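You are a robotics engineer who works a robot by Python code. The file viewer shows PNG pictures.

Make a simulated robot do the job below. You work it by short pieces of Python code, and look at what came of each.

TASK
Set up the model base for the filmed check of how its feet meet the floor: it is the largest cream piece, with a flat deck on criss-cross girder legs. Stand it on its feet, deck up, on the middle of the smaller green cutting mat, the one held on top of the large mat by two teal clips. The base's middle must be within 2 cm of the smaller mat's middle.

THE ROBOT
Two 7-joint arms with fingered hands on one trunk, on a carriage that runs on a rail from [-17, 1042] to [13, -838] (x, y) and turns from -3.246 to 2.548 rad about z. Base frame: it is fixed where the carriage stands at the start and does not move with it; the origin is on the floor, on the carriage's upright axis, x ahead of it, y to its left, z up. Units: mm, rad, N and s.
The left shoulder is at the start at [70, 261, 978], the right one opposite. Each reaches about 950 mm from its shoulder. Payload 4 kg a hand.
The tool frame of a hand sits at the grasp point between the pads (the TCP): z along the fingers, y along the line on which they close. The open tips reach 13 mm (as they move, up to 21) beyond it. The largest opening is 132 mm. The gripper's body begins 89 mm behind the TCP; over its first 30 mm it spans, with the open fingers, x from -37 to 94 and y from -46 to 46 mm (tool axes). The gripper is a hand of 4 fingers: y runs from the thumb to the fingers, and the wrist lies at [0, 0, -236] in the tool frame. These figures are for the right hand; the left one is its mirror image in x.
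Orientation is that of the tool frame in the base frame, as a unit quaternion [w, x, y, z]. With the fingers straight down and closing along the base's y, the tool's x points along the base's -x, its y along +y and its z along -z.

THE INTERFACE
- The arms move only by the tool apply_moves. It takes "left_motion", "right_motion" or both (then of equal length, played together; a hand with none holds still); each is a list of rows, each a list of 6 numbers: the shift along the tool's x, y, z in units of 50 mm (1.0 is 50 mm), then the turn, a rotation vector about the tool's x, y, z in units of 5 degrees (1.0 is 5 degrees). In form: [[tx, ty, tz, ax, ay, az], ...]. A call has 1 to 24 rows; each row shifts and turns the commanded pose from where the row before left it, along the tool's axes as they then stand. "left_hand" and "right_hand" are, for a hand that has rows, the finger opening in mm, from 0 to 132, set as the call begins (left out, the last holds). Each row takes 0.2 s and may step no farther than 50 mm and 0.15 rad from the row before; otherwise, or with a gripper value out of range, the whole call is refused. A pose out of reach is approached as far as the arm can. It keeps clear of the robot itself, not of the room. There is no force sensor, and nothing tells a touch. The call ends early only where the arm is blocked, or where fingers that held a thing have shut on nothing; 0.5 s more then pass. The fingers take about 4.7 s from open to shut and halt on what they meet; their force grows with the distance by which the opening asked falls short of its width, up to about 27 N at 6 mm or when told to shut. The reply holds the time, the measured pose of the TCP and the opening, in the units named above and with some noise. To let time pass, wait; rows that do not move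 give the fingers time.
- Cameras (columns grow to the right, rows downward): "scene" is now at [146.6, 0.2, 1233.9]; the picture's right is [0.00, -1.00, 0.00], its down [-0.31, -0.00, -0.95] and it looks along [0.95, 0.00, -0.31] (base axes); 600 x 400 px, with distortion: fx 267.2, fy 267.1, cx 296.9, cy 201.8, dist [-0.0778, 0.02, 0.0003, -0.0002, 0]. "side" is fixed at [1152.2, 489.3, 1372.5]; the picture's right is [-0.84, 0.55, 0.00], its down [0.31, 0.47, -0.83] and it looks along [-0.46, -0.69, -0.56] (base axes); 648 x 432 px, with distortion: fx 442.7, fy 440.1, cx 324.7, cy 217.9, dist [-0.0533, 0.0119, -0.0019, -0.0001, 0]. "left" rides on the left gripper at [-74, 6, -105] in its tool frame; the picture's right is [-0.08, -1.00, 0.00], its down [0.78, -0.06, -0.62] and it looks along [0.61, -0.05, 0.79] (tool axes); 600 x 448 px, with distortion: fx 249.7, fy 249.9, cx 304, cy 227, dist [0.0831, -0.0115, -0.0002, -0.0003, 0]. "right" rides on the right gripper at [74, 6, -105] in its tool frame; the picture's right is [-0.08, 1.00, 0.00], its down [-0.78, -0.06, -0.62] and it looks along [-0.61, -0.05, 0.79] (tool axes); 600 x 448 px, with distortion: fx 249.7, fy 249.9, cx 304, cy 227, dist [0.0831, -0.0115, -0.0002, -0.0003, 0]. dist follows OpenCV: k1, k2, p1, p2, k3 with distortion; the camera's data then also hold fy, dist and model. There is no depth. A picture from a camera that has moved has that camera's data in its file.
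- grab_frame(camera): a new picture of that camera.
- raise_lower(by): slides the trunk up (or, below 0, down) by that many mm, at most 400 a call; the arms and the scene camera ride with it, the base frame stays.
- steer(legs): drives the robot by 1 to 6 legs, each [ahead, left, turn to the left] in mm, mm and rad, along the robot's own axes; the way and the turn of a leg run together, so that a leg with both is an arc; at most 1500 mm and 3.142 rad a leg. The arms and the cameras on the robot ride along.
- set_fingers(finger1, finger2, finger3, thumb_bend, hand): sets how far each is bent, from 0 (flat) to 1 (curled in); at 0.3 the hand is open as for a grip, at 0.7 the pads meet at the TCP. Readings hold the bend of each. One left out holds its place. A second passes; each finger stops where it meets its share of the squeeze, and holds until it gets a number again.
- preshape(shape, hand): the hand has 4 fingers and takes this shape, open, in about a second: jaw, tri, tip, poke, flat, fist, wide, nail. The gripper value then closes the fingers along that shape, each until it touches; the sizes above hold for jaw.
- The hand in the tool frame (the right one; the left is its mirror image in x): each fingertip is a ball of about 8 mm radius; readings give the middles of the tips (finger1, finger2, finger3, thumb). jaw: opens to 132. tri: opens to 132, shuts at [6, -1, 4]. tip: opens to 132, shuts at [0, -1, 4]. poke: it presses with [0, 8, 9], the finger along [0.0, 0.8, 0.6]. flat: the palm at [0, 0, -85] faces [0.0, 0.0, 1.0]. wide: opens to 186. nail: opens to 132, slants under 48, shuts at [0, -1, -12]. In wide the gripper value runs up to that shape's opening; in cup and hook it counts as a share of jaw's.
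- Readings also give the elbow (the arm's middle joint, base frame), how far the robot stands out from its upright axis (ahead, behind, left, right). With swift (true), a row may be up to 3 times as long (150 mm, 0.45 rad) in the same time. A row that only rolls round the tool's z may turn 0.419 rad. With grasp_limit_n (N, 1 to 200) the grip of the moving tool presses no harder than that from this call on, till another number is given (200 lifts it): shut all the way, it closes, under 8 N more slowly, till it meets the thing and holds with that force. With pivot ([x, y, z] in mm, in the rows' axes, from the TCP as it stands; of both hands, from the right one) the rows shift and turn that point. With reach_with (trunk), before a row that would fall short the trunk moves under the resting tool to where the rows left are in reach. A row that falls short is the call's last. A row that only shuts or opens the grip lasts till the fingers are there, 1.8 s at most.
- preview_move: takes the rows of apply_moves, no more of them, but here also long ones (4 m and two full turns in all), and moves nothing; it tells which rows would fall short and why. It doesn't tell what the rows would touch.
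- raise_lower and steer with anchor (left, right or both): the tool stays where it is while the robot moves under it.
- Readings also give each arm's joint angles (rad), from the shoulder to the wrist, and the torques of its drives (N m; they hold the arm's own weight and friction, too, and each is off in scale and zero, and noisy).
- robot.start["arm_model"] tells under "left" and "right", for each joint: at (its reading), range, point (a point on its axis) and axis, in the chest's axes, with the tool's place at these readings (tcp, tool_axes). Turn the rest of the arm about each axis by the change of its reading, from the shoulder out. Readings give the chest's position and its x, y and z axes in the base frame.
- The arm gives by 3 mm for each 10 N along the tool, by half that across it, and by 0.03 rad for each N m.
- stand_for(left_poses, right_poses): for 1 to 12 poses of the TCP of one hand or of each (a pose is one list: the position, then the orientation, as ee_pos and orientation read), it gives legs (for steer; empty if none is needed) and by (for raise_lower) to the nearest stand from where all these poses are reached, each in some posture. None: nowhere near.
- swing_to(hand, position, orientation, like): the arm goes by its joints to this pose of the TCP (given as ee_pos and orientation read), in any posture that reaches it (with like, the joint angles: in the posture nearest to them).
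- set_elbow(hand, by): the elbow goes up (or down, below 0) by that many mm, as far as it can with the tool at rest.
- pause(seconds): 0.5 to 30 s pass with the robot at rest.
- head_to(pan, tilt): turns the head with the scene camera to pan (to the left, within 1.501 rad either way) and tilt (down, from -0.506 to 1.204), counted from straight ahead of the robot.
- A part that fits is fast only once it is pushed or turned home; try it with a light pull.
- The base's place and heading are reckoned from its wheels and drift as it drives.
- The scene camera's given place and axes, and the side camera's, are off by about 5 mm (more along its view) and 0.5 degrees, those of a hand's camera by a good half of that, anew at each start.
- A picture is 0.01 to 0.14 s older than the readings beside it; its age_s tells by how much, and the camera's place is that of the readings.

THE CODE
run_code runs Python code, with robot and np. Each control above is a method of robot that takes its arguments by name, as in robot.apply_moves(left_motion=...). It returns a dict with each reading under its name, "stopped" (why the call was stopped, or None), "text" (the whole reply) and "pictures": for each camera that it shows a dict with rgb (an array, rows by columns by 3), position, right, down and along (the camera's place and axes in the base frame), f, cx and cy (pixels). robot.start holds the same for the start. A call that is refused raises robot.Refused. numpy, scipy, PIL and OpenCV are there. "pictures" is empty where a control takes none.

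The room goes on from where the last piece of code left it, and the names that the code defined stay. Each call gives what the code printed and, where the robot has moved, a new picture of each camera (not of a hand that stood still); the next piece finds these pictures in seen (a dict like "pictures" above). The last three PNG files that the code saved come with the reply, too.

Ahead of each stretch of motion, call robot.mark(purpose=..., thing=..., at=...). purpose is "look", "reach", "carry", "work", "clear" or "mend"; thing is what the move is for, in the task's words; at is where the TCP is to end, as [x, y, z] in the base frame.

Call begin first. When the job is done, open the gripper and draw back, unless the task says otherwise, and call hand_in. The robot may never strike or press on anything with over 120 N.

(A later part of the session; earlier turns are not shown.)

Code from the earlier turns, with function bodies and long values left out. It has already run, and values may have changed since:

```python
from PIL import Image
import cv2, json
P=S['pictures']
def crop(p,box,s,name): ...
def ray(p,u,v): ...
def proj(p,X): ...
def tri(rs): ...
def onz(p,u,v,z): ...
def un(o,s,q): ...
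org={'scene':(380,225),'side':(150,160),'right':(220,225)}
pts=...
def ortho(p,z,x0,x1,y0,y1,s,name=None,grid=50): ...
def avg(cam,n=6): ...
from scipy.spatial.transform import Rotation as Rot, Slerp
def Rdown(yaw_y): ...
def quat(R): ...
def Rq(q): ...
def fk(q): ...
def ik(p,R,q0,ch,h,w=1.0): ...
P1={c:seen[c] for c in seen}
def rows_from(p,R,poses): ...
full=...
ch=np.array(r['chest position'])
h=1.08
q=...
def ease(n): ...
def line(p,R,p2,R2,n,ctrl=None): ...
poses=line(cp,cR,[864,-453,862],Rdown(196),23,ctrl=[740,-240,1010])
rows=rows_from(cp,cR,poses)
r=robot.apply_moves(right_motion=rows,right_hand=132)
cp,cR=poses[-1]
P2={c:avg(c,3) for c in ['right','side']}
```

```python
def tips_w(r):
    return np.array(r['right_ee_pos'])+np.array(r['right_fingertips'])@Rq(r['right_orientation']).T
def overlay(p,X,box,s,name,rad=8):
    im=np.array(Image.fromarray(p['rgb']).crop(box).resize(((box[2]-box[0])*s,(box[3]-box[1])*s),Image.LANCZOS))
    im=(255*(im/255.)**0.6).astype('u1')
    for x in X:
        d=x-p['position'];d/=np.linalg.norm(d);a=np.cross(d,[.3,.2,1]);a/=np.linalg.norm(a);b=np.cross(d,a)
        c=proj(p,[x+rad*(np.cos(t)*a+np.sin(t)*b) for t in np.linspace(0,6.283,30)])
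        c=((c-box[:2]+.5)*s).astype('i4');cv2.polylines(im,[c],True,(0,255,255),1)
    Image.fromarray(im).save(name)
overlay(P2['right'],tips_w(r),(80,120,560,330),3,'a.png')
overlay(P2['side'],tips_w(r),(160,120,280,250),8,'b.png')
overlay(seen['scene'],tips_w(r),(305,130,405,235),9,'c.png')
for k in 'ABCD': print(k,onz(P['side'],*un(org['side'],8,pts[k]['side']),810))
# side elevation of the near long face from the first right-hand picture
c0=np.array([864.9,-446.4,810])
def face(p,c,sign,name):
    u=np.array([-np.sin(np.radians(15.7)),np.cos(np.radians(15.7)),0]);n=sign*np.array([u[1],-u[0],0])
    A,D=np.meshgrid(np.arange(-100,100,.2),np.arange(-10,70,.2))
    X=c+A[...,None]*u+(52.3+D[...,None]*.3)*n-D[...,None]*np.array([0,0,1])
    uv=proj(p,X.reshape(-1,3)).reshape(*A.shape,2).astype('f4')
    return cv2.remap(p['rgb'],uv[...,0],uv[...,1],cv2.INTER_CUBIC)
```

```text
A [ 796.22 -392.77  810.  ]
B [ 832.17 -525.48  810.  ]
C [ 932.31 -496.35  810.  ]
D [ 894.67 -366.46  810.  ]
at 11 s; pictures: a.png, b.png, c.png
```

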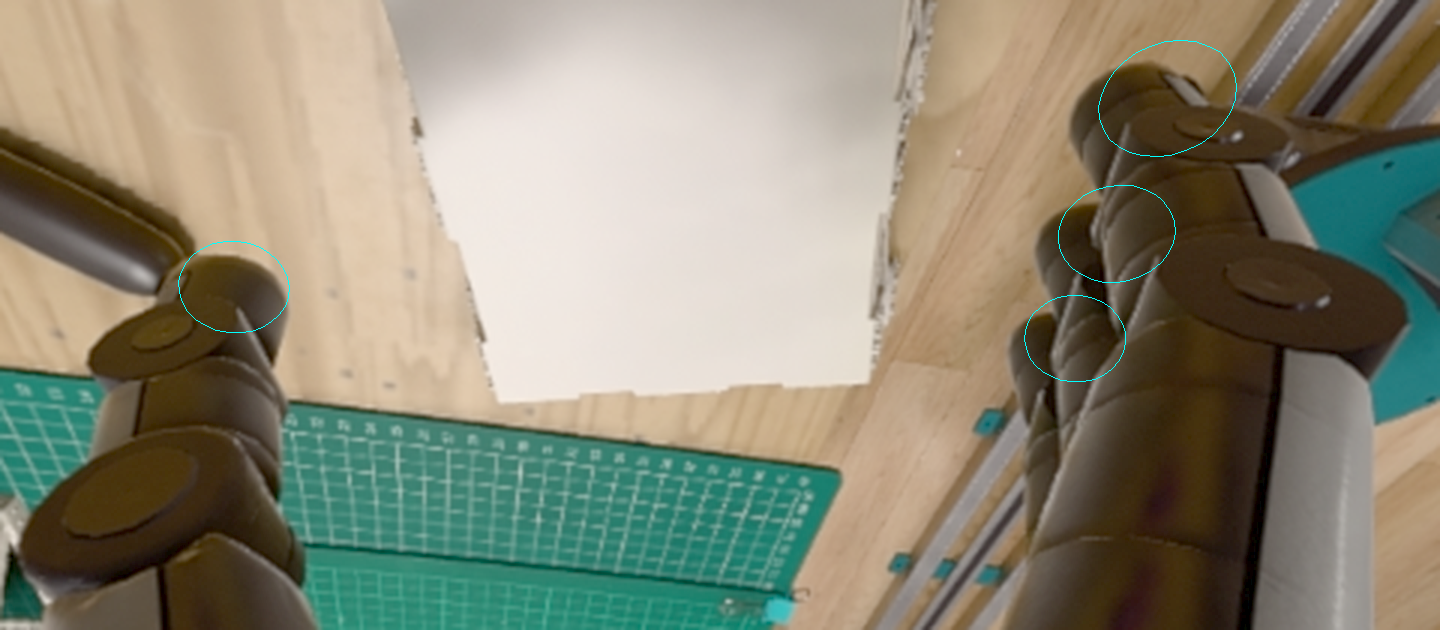

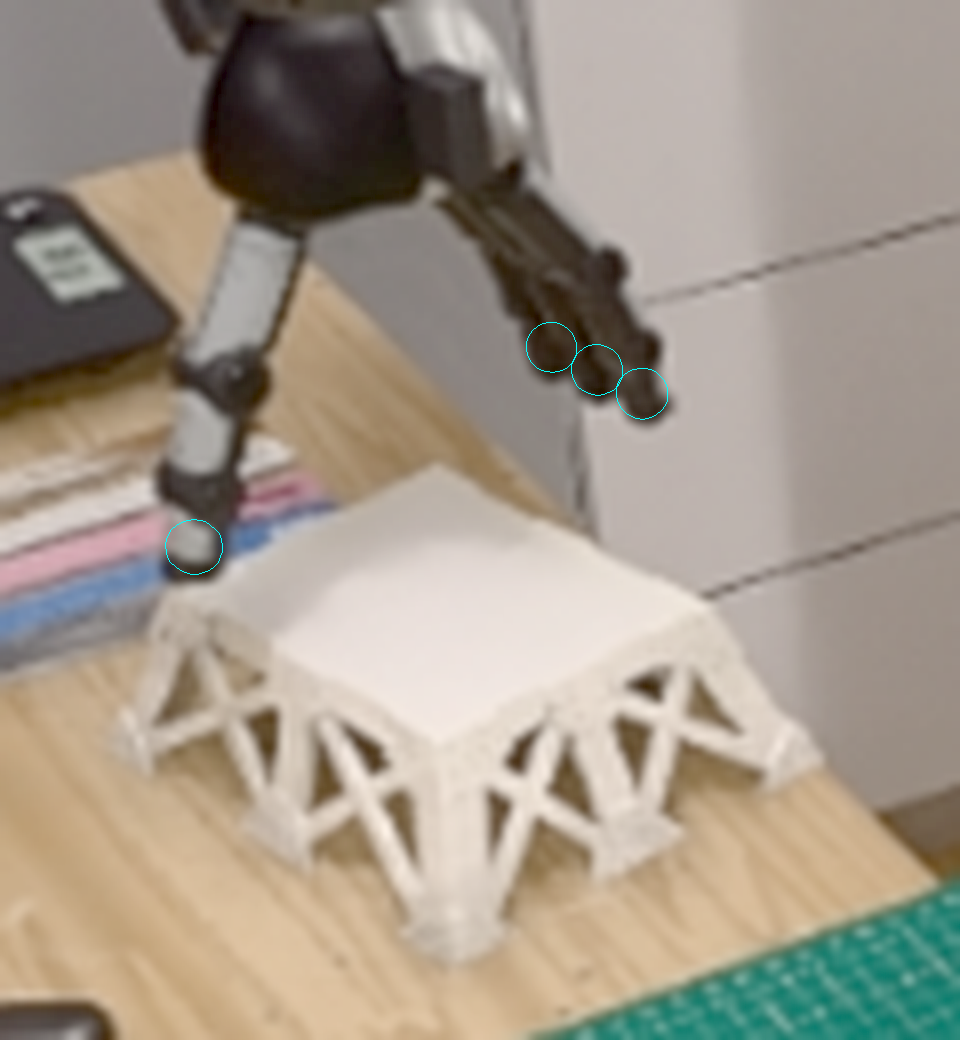

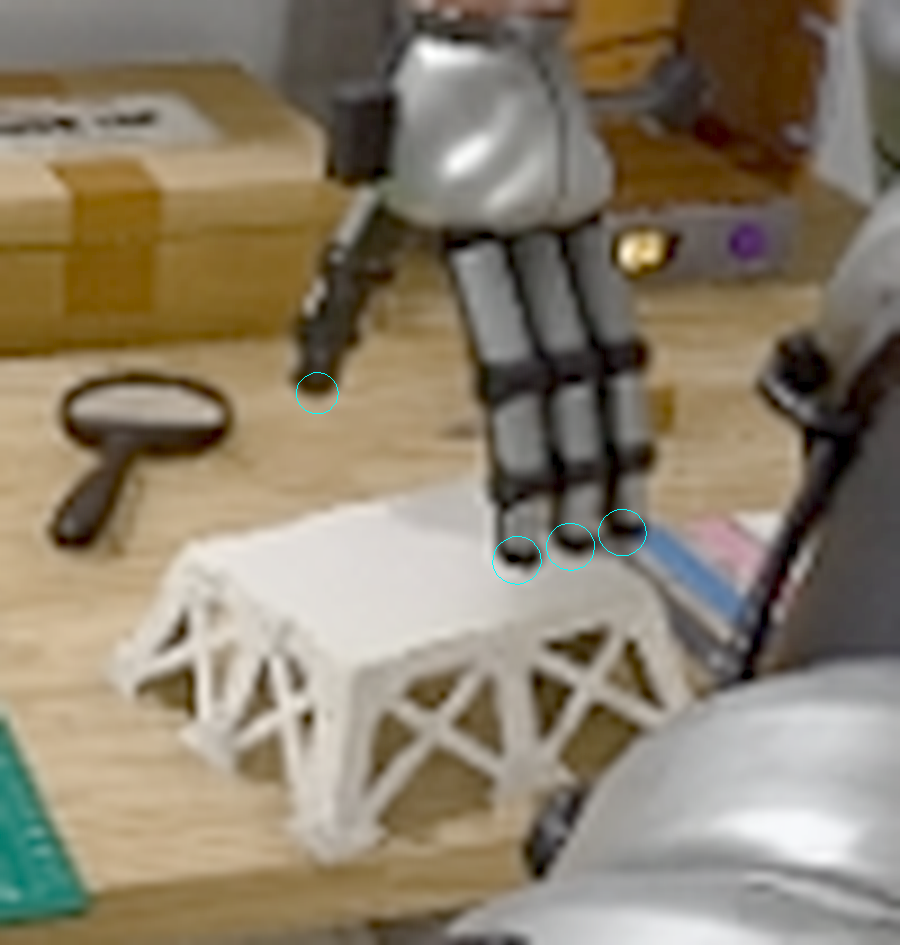

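```python
G=np.array([863.0,-449.4,801.5]);RG=Rdown(195.7)
robot.mark(purpose="reach",thing="model base",at=G.tolist())
poses=line(cp,cR,G,RG,7,ctrl=[863,-449.4,840])
r=robot.apply_moves(right_motion=rows_from(cp,cR,poses));cp,cR=poses[-1]
print(r['stopped'],r['right_ee_pos'],r['right_opening'],r['right_fingertips'])
Ppre=r['pictures'].get('right')
if r['stopped'] is None and np.linalg.norm(np.array(r['right_ee_pos'])-G)<3:
    r=robot.apply_moves(right_motion=[[0]*6],right_hand=0,grasp_limit_n=12)
    print(r['text'])
P3={c:avg(c,2) for c in ['right','side','scene']}
crop(P3['right'],(0,0,600,448),2,'a.png');crop(P3['side'],(160,130,280,250),8,'b.png');crop(P3['scene'],(305,140,405,235),9,'c.png')
```

```text
None [862.3, -448.6, 800.5] 131.8 [[22.9, 74.4, 4.4], [0.0, 74.3, 4.8], [-22.7, 73.6, 5.2], [0.6, -75.6, 4.5]]
time: 14.6
left_ee_pos: [169.3, 509.3, 1020.3]
left_orientation: [0.0, -0.514, 0.858, 0.0]
left_opening: 131.9
left_shape: jaw
left_bend: [0.3, 0.3, 0.3, 0.3]
left_fingertips: [[-23.3, 73.6, 5.2], [0.3, 73.5, 4.6], [23.3, 74.0, 4.4], [-0.2, -76.1, 3.4]]
left_joint angles: [1.939, 0.29, -1.405, 0.77, -1.508, 2.011, -1.047]
left_joint torques: [23.38, 0.14, 7.72, -0.62, 0.8, -0.28, 0.11]
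left_elbow: [-103.4, 381.5, 1114.5]
right_ee_pos: [862.4, -449.2, 802.1]
right_orientation: [-0.001, 0.797, -0.604, 0.0]
right_opening: 110.4
right_shape: jaw
right_bend: [0.38, 0.36, 0.38, 0.36]
right_fingertips: [[22.0, 61.1, 6.2], [0.1, 62.6, 5.2], [-23.3, 60.9, 5.6], [-1.1, -65.2, 5.3]]
right_joint angles: [1.066, 1.981, -1.349, 0.803, -1.257, 1.529, -0.354]
right_joint torques: [-3.37, 9.71, 7.24, -3.44, 0.86, 0.07, 0.0]
right_elbow: [531.7, -461.0, 1040.7]
right joints allow a turn about the tool's z of: [3.316, -2.618]
trunk travel left (down, up): [-456.0, 484.0]
robot x, y, heading: [4.6, -141.1, 1.084]
stands out: [1276.0, 853.0, 782.0, 976.0]
chest position: [3.5, -139.5, 977.7]
chest axes: [[0.4714, 0.8819, 0.0], [-0.8819, 0.4714, -0.0002], [-0.0002, 0.0001, 1.0]]
head pan, tilt: [-1.281, 0.501]
at 15 s; pictures: scene, right, side, a.png, b.png, c.png
```

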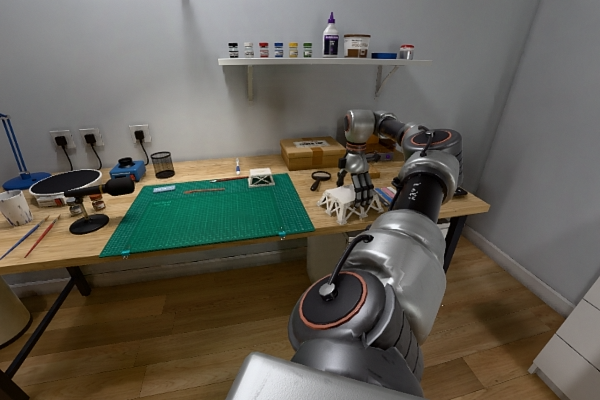

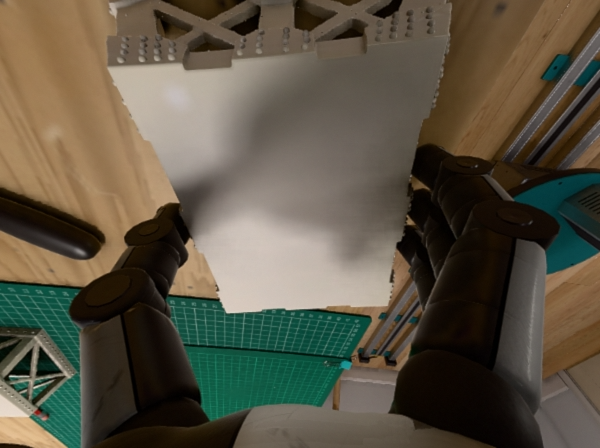

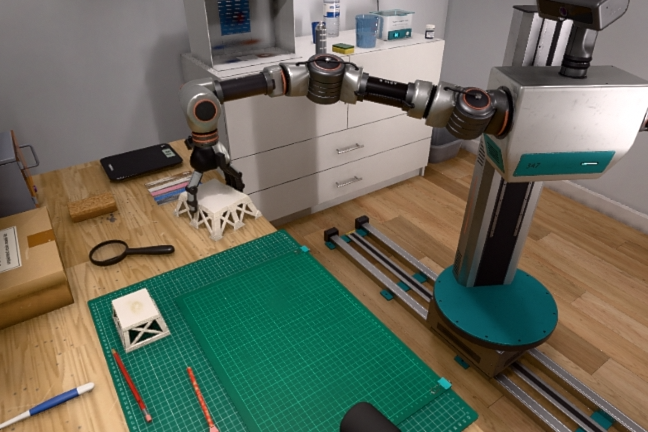

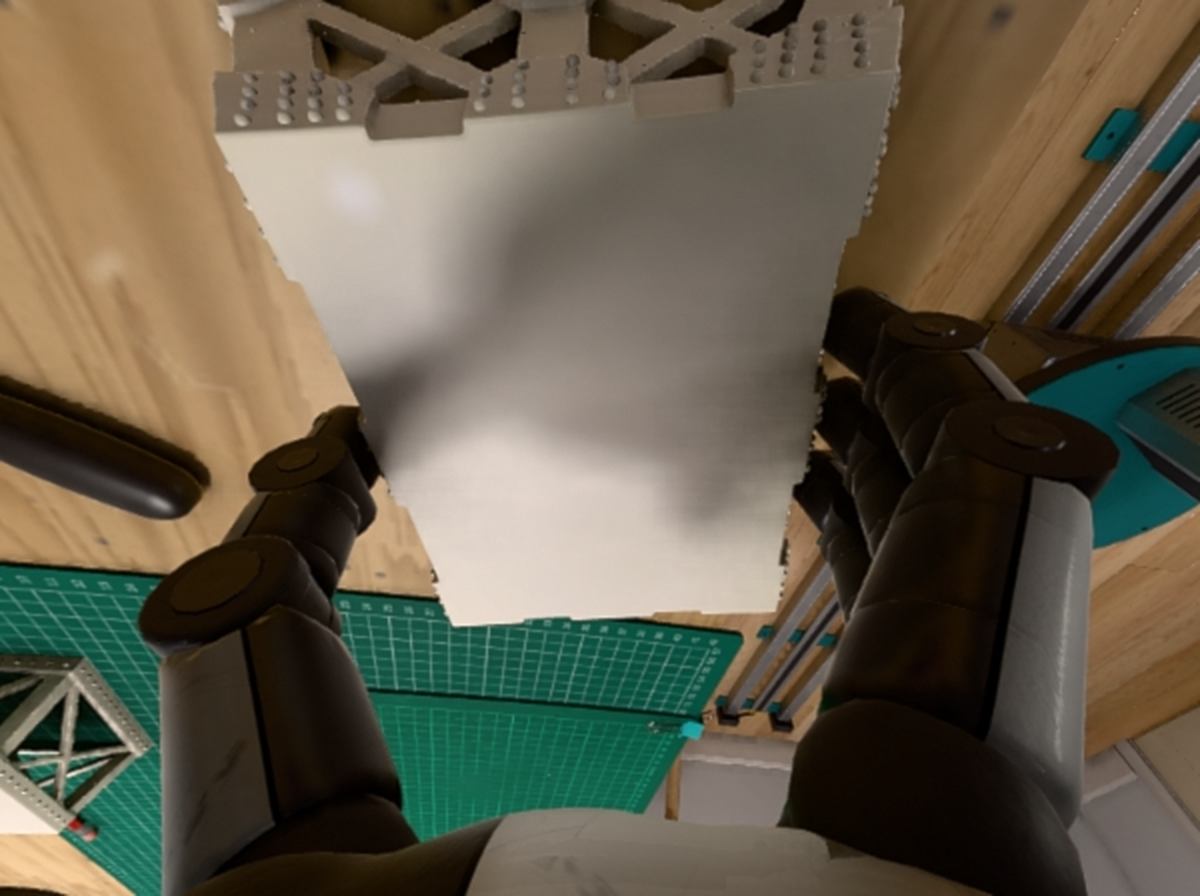

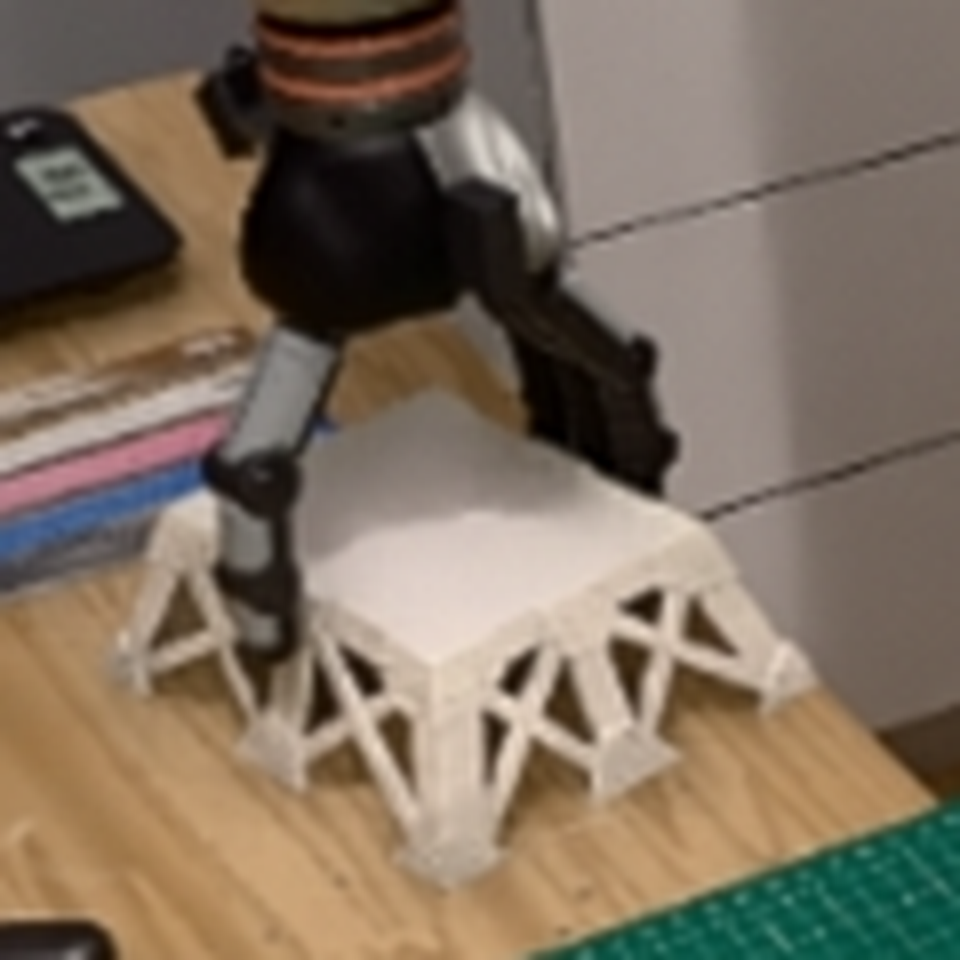

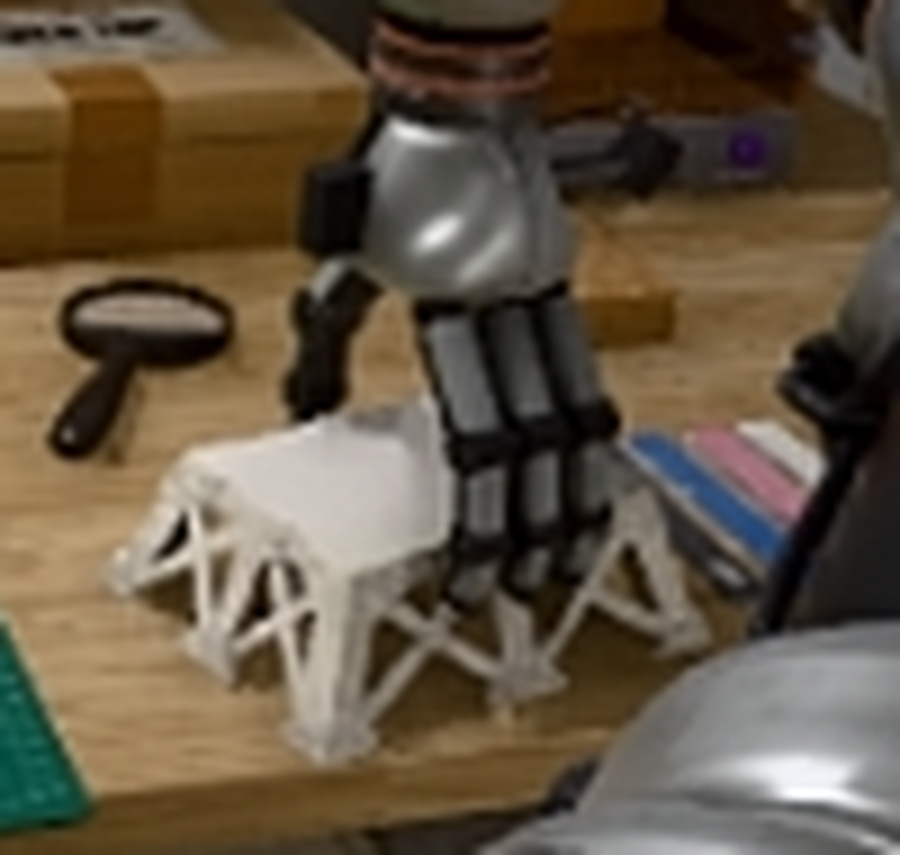

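```python
robot.mark(purpose="carry",thing="model base",at=[904,15,806])
poses=line(cp,cR,G+[2,4,38],RG,6,ctrl=G+[0,0,20])
r=robot.apply_moves(right_motion=rows_from(cp,cR,poses));cp,cR=poses[-1]
def rep(r): print(r['stopped'],r['right_ee_pos'],r['right_orientation'],r['right_opening'],r['right_fingertips'],r['right_joint angles'],r['right_joint torques'])
rep(r)
P4={c:avg(c,2) for c in ['right','side','scene']}
Image.fromarray(np.hstack([P3['right']['rgb'],P4['right']['rgb']])).save('a.png');crop(P4['side'],(160,120,280,250),8,'b.png')
ortho(P2['right'],754,720,1250,-350,350,2,'c.png')
g3=cv2.cvtColor(P3['right']['rgb'],7);
def slip(p):
    g=cv2.cvtColor(p['rgb'],7);a=np.array([[108,67],[186,68],[366,52],[430,25],[143,45],[227,312],[389,305]],'f4')[:,None]
    b,st,_=cv2.calcOpticalFlowPyrLK(g3,g,a,None,winSize=(11,11),maxLevel=1);print((b-a)[:,0].tolist())
slip(P4['right'])
```

```text
None [864.2, -445.7, 839.4] [-0.001, 0.797, -0.604, 0.0] 108.1 [[23.3, 60.1, 5.6], [0.1, 62.6, 5.2], [-22.6, 59.9, 6.3], [-0.2, -63.8, 4.4]] [0.972, 1.983, -1.21, 0.766, -1.269, 1.599, -0.363] [-3.76, 11.54, 8.85, -4.39, 1.13, 0.12, -0.05]
[[3.95513916015625, -1.7421646118164062], [3.5049591064453125, -1.9475555419921875], [0.414031982421875, -3.2567825317382812], [-1.980926513671875, -0.9400444030761719], [3.827239990234375, -0.6093063354492188], [0.2348785400390625, 2.241058349609375], [0.8759765625, -1.35198974609375]]
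at 16 s; pictures: scene, right, side, a.png, b.png, c.png
```

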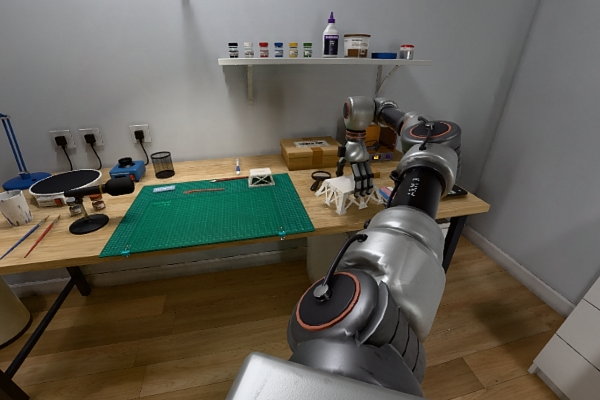

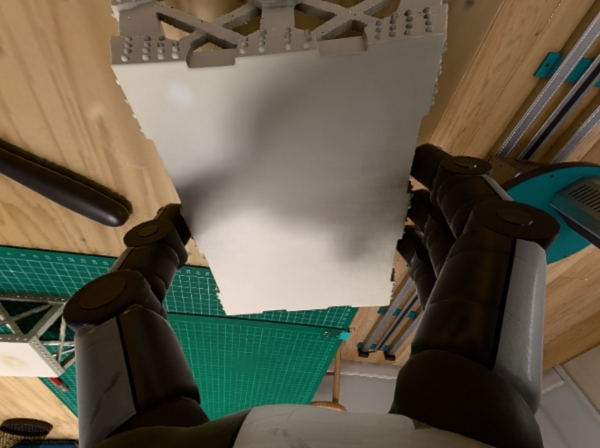

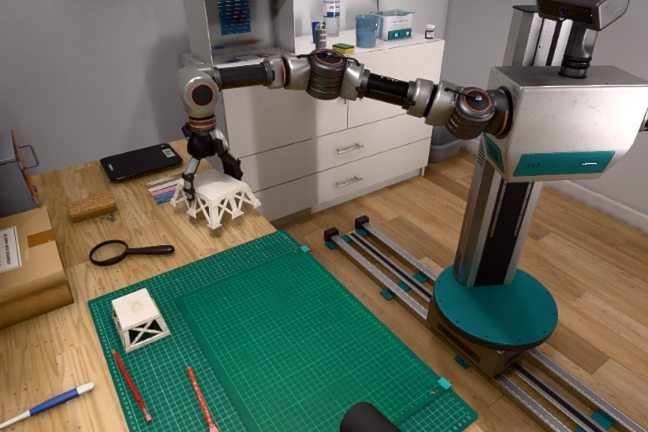

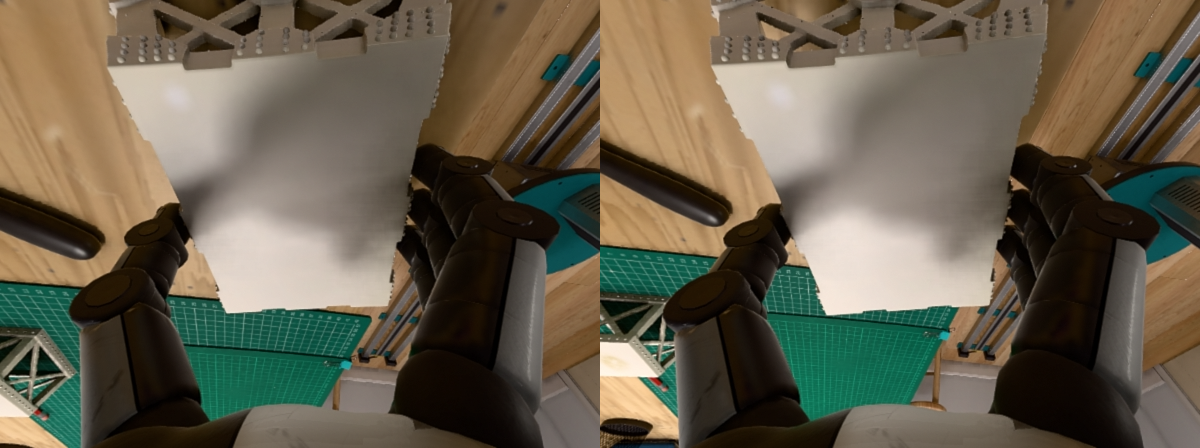

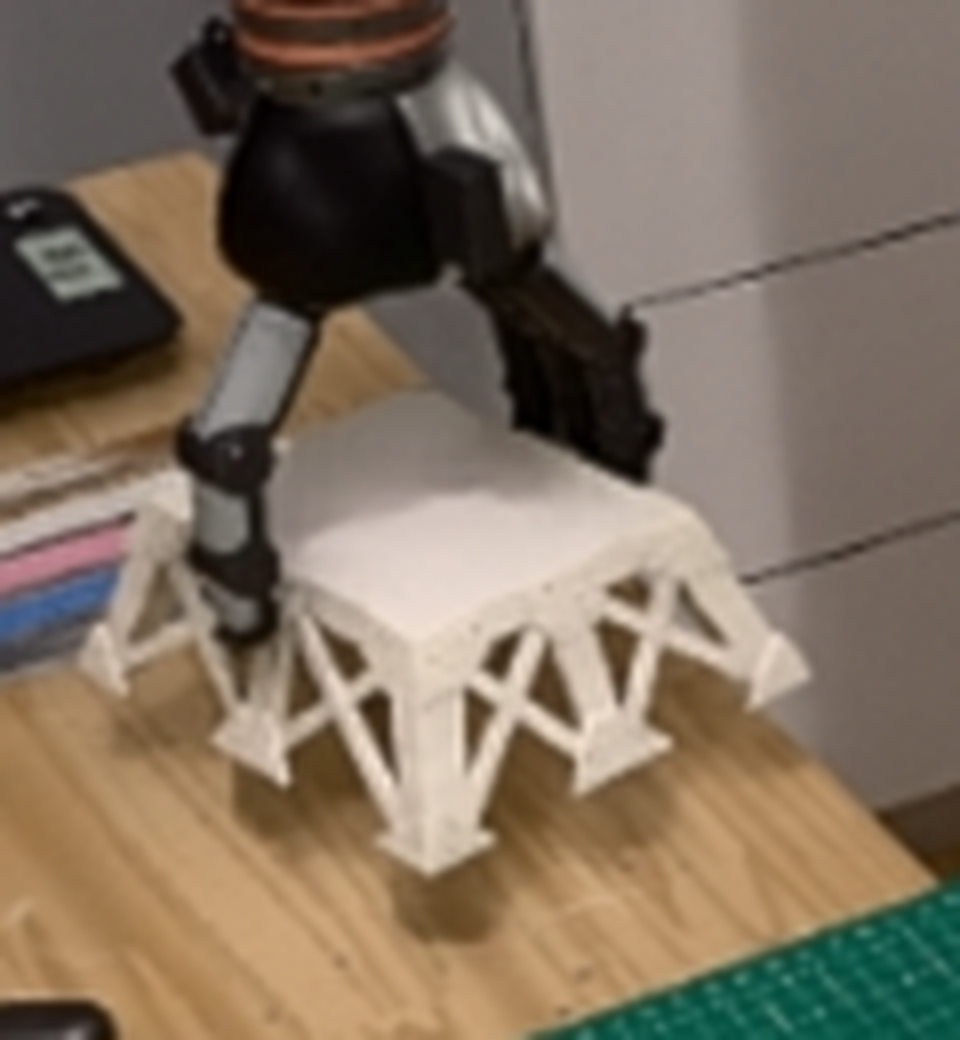

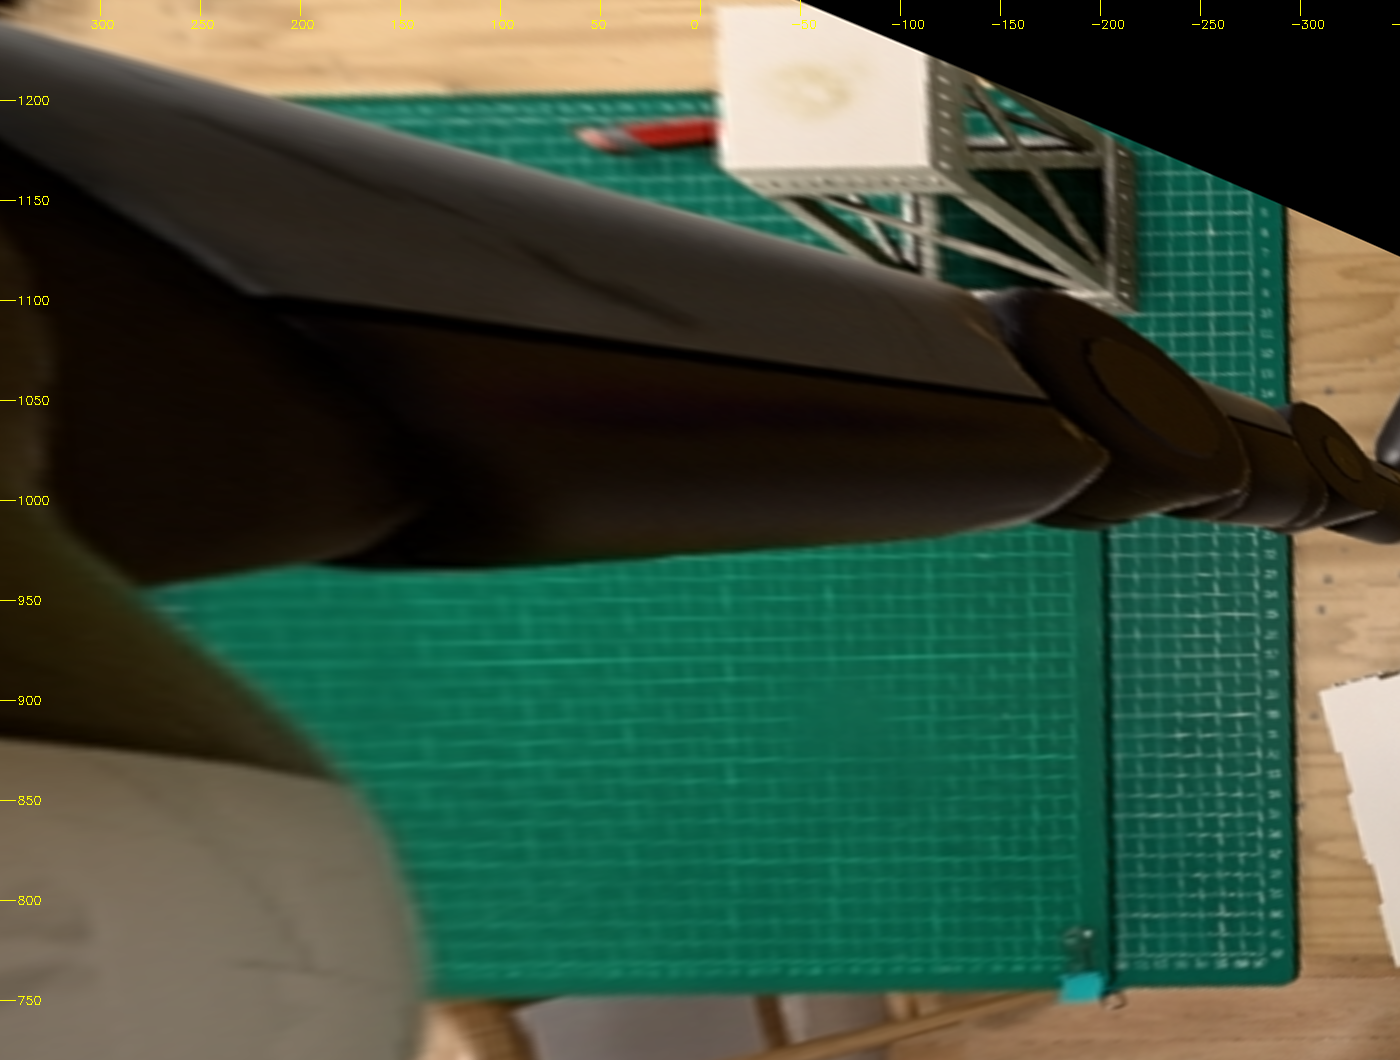

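```python
f=robot.grab_frame(camera='right');slip(f['pictures']['right']);print(f.get('time'),f.get('right_opening'))
RP=Rdown(180.8)
poses=line(cp,cR,[903.3,15,824],RP,20,ctrl=[880,-200,862])
rows=rows_from(cp,cR,poses)
pv=robot.preview_move(right_motion=rows)['text'];print(pv)
if pv.startswith('every row'):
    robot.mark(purpose="carry",thing="model base",at=[903.3,15,806])
    r=robot.apply_moves(right_motion=rows);cp,cR=poses[-1];rep(r)
    P5={c:avg(c,2) for c in ['right','side','scene']};slip(P5['right'])
    Image.fromarray(np.hstack([P3['right']['rgb'],P5['right']['rgb']])).save('a.png');crop(P5['side'],(170,230,460,432),4,'b.png');crop(P5['scene'],(90,150,330,270),5,'c.png')
```

```text
[[4.3099212646484375, -1.48980712890625], [3.4565582275390625, -1.648468017578125], [0.510162353515625, -2.4837608337402344], [-1.9493408203125, -1.0320205688476562], [3.8467254638671875, -0.4382438659667969], [0.3192138671875, 2.164764404296875], [0.578857421875, -1.567840576171875]]
None None
every row is in reach
right fingertips at the last pose, as now bent (base frame): [[843.0, -10.0, 818.0], [840.0, 13.0, 818.0], [843.0, 36.0, 818.0], [967.0, 15.0, 820.0]]
stopped in row 15 (right hand): the held thing left the tool; the commanded pose is now the measured one [892.4, -76.0, 837.0] [0.002, 0.73, -0.684, -0.001] 88.8 [[22.6, 50.4, 4.9], [-0.3, 52.6, 6.3], [-22.3, 49.2, 5.8], [-0.3, -55.0, 4.2]] [1.134, 1.241, -0.398, 0.859, -2.22, 2.014, 0.4] [17.87, 8.15, 7.3, 4.62, 0.97, -0.02, 0.0]
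[[125.26713562011719, 63.47930908203125], [-71.54727935791016, 220.63424682617188], [6.069244384765625, -66.96379852294922], [31.17138671875, 85.40502166748047], [32.371673583984375, 111.46495056152344], [80.22125244140625, -98.21078491210938], [-60.3179931640625, -102.39208984375]]
at 22 s; pictures: scene, right, side, a.png, b.png, c.png
```

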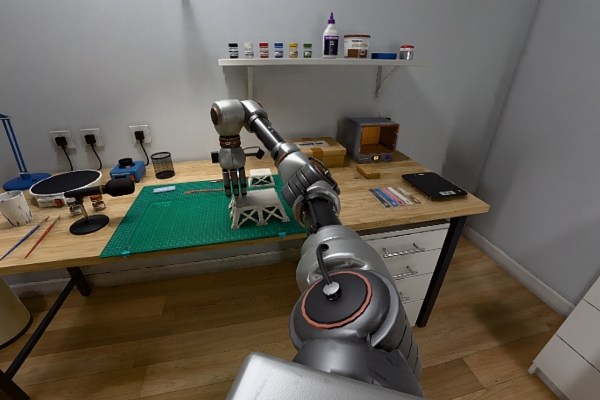

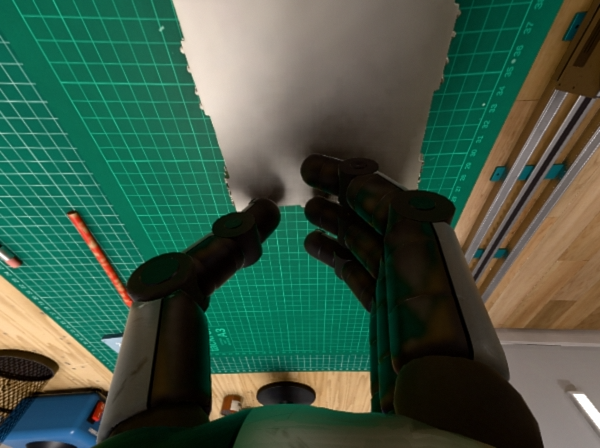

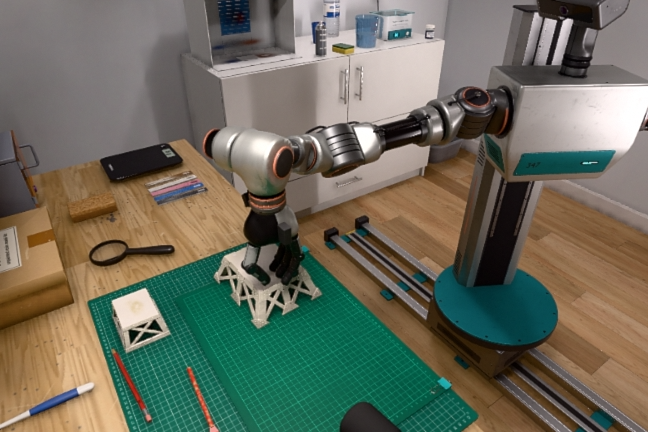

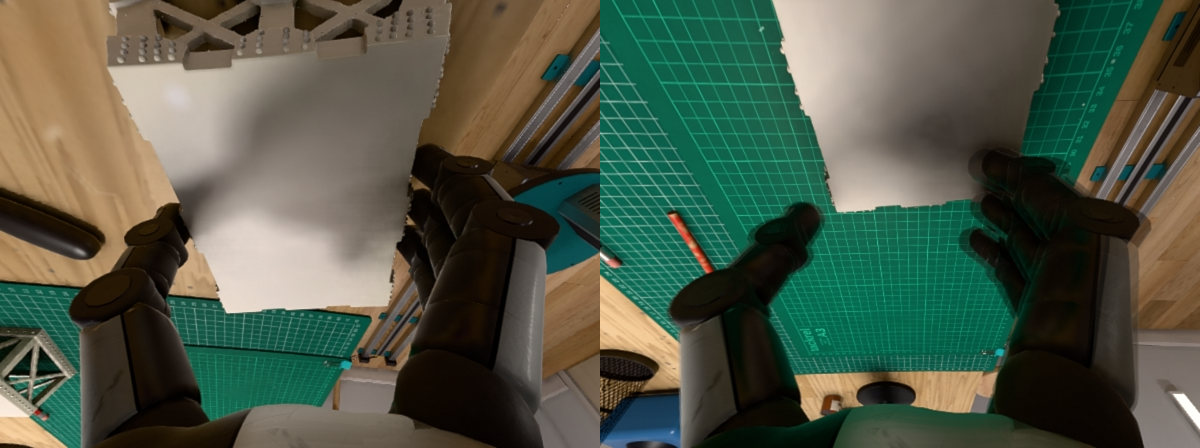

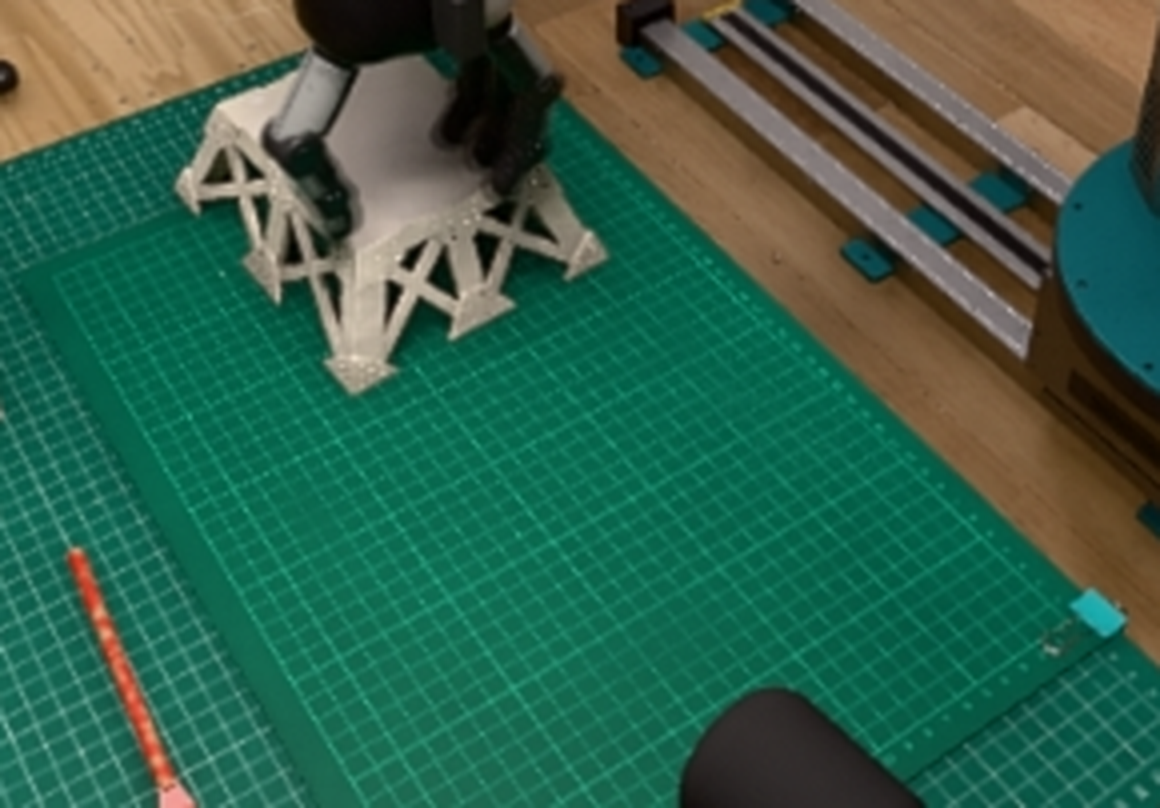

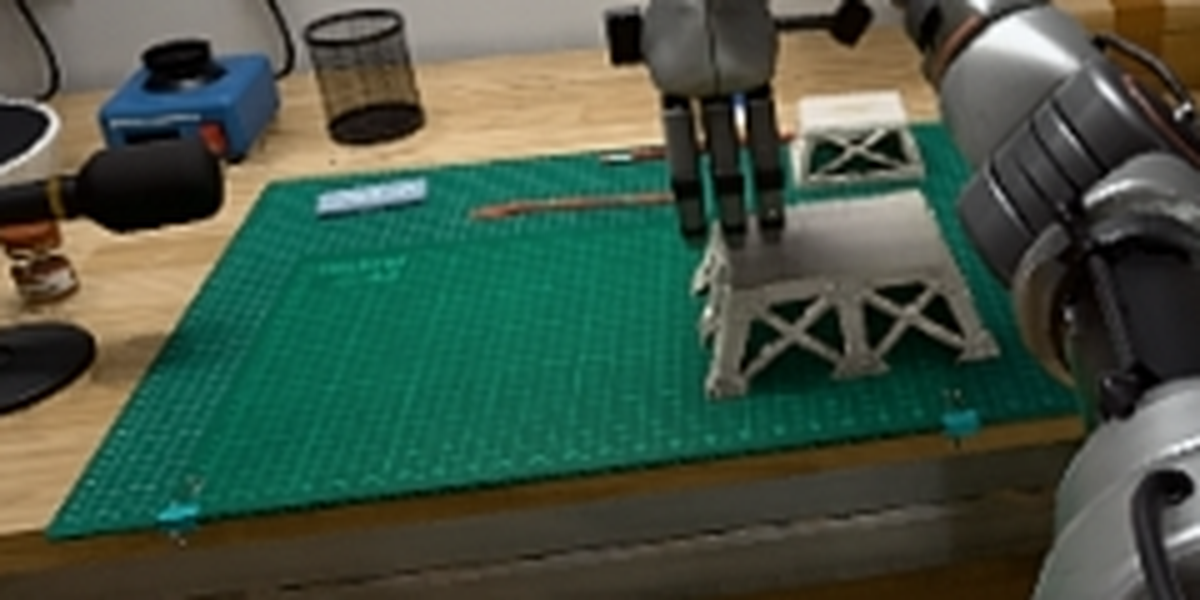

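```python
import time
time.sleep(2)
f=robot.grab_frame(camera='right');print(f['text']);print(f.keys())
P6={c:avg(c,3) for c in ['right','side','scene']}
print(r['text'])
print({k:v for k,v in P6['right'].items() if k!='rgb'})
ortho(P6['right'],814,780,1010,-230,-10,5,'a.png',grid=20)
crop(P6['side'],(200,220,335,340),8,'b.png')
ortho(P3['right'],810,750,980,-570,-330,5,'c.png',grid=20)
```

```text
taken
dict_keys(['stopped', 'text', 'taken', 'pictures'])
time: 19.4
left_ee_pos: [168.5, 509.5, 1019.8]
left_orientation: [-0.001, -0.514, 0.858, 0.0]
left_opening: 131.9
left_shape: jaw
left_bend: [0.3, 0.3, 0.3, 0.3]
left_fingertips: [[-23.3, 73.6, 5.2], [0.3, 73.5, 4.6], [23.3, 74.0, 4.4], [-0.2, -76.1, 3.4]]
left_joint angles: [1.936, 0.293, -1.405, 0.777, -1.508, 2.009, -1.044]
left_joint torques: [23.4, -0.02, 7.94, -0.79, 0.91, -0.33, 0.07]
left_elbow: [-103.0, 381.0, 1113.5]
right_ee_pos: [892.4, -76.0, 837.0]
right_orientation: [0.002, 0.73, -0.684, -0.001]
right_opening: 88.8
right_shape: jaw
right_bend: [0.44, 0.42, 0.44, 0.43]
right_fingertips: [[22.6, 50.4, 4.9], [-0.3, 52.6, 6.3], [-22.3, 49.2, 5.8], [-0.3, -55.0, 4.2]]
right_joint angles: [1.134, 1.241, -0.398, 0.859, -2.22, 2.014, 0.4]
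right_joint torques: [17.87, 8.15, 7.3, 4.62, 0.97, -0.02, 0.0]
right_elbow: [633.6, -247.1, 951.2]
right joints allow a turn about the tool's z of: [2.618, -3.316]
trunk travel left (down, up): [-457.0, 483.0]
robot x, y, heading: [4.6, -141.0, 1.084]
stands out: [1276.0, 854.0, 782.0, 862.0]
chest position: [2.9, -140.0, 979.5]
chest axes: [[0.4714, 0.8819, -0.0009], [-0.8819, 0.4714, -0.0002], [0.0002, 0.0009, 1.0]]
head pan, tilt: [-1.281, 0.501]
stopped in row 15 (right hand): the held thing left the tool; the commanded pose is now the measured one
{'position': array([ 891.1, -150.1,  941.5]), 'right': array([-1.  ,  0.01, -0.  ]), 'down': array([0.01, 0.79, 0.62]), 'along': array([ 0.01,  0.62, -0.79]), 'f': 249.7, 'cx': 304.0, 'cy': 227.0, 'fy': 249.9, 'dist': array([ 0.08, -0.01, -0.  , -0.  ,  0.  ]), 'model': 'radial', 'age_s': 0.096}
at 23 s; pictures: a.png, b.png, c.png
```

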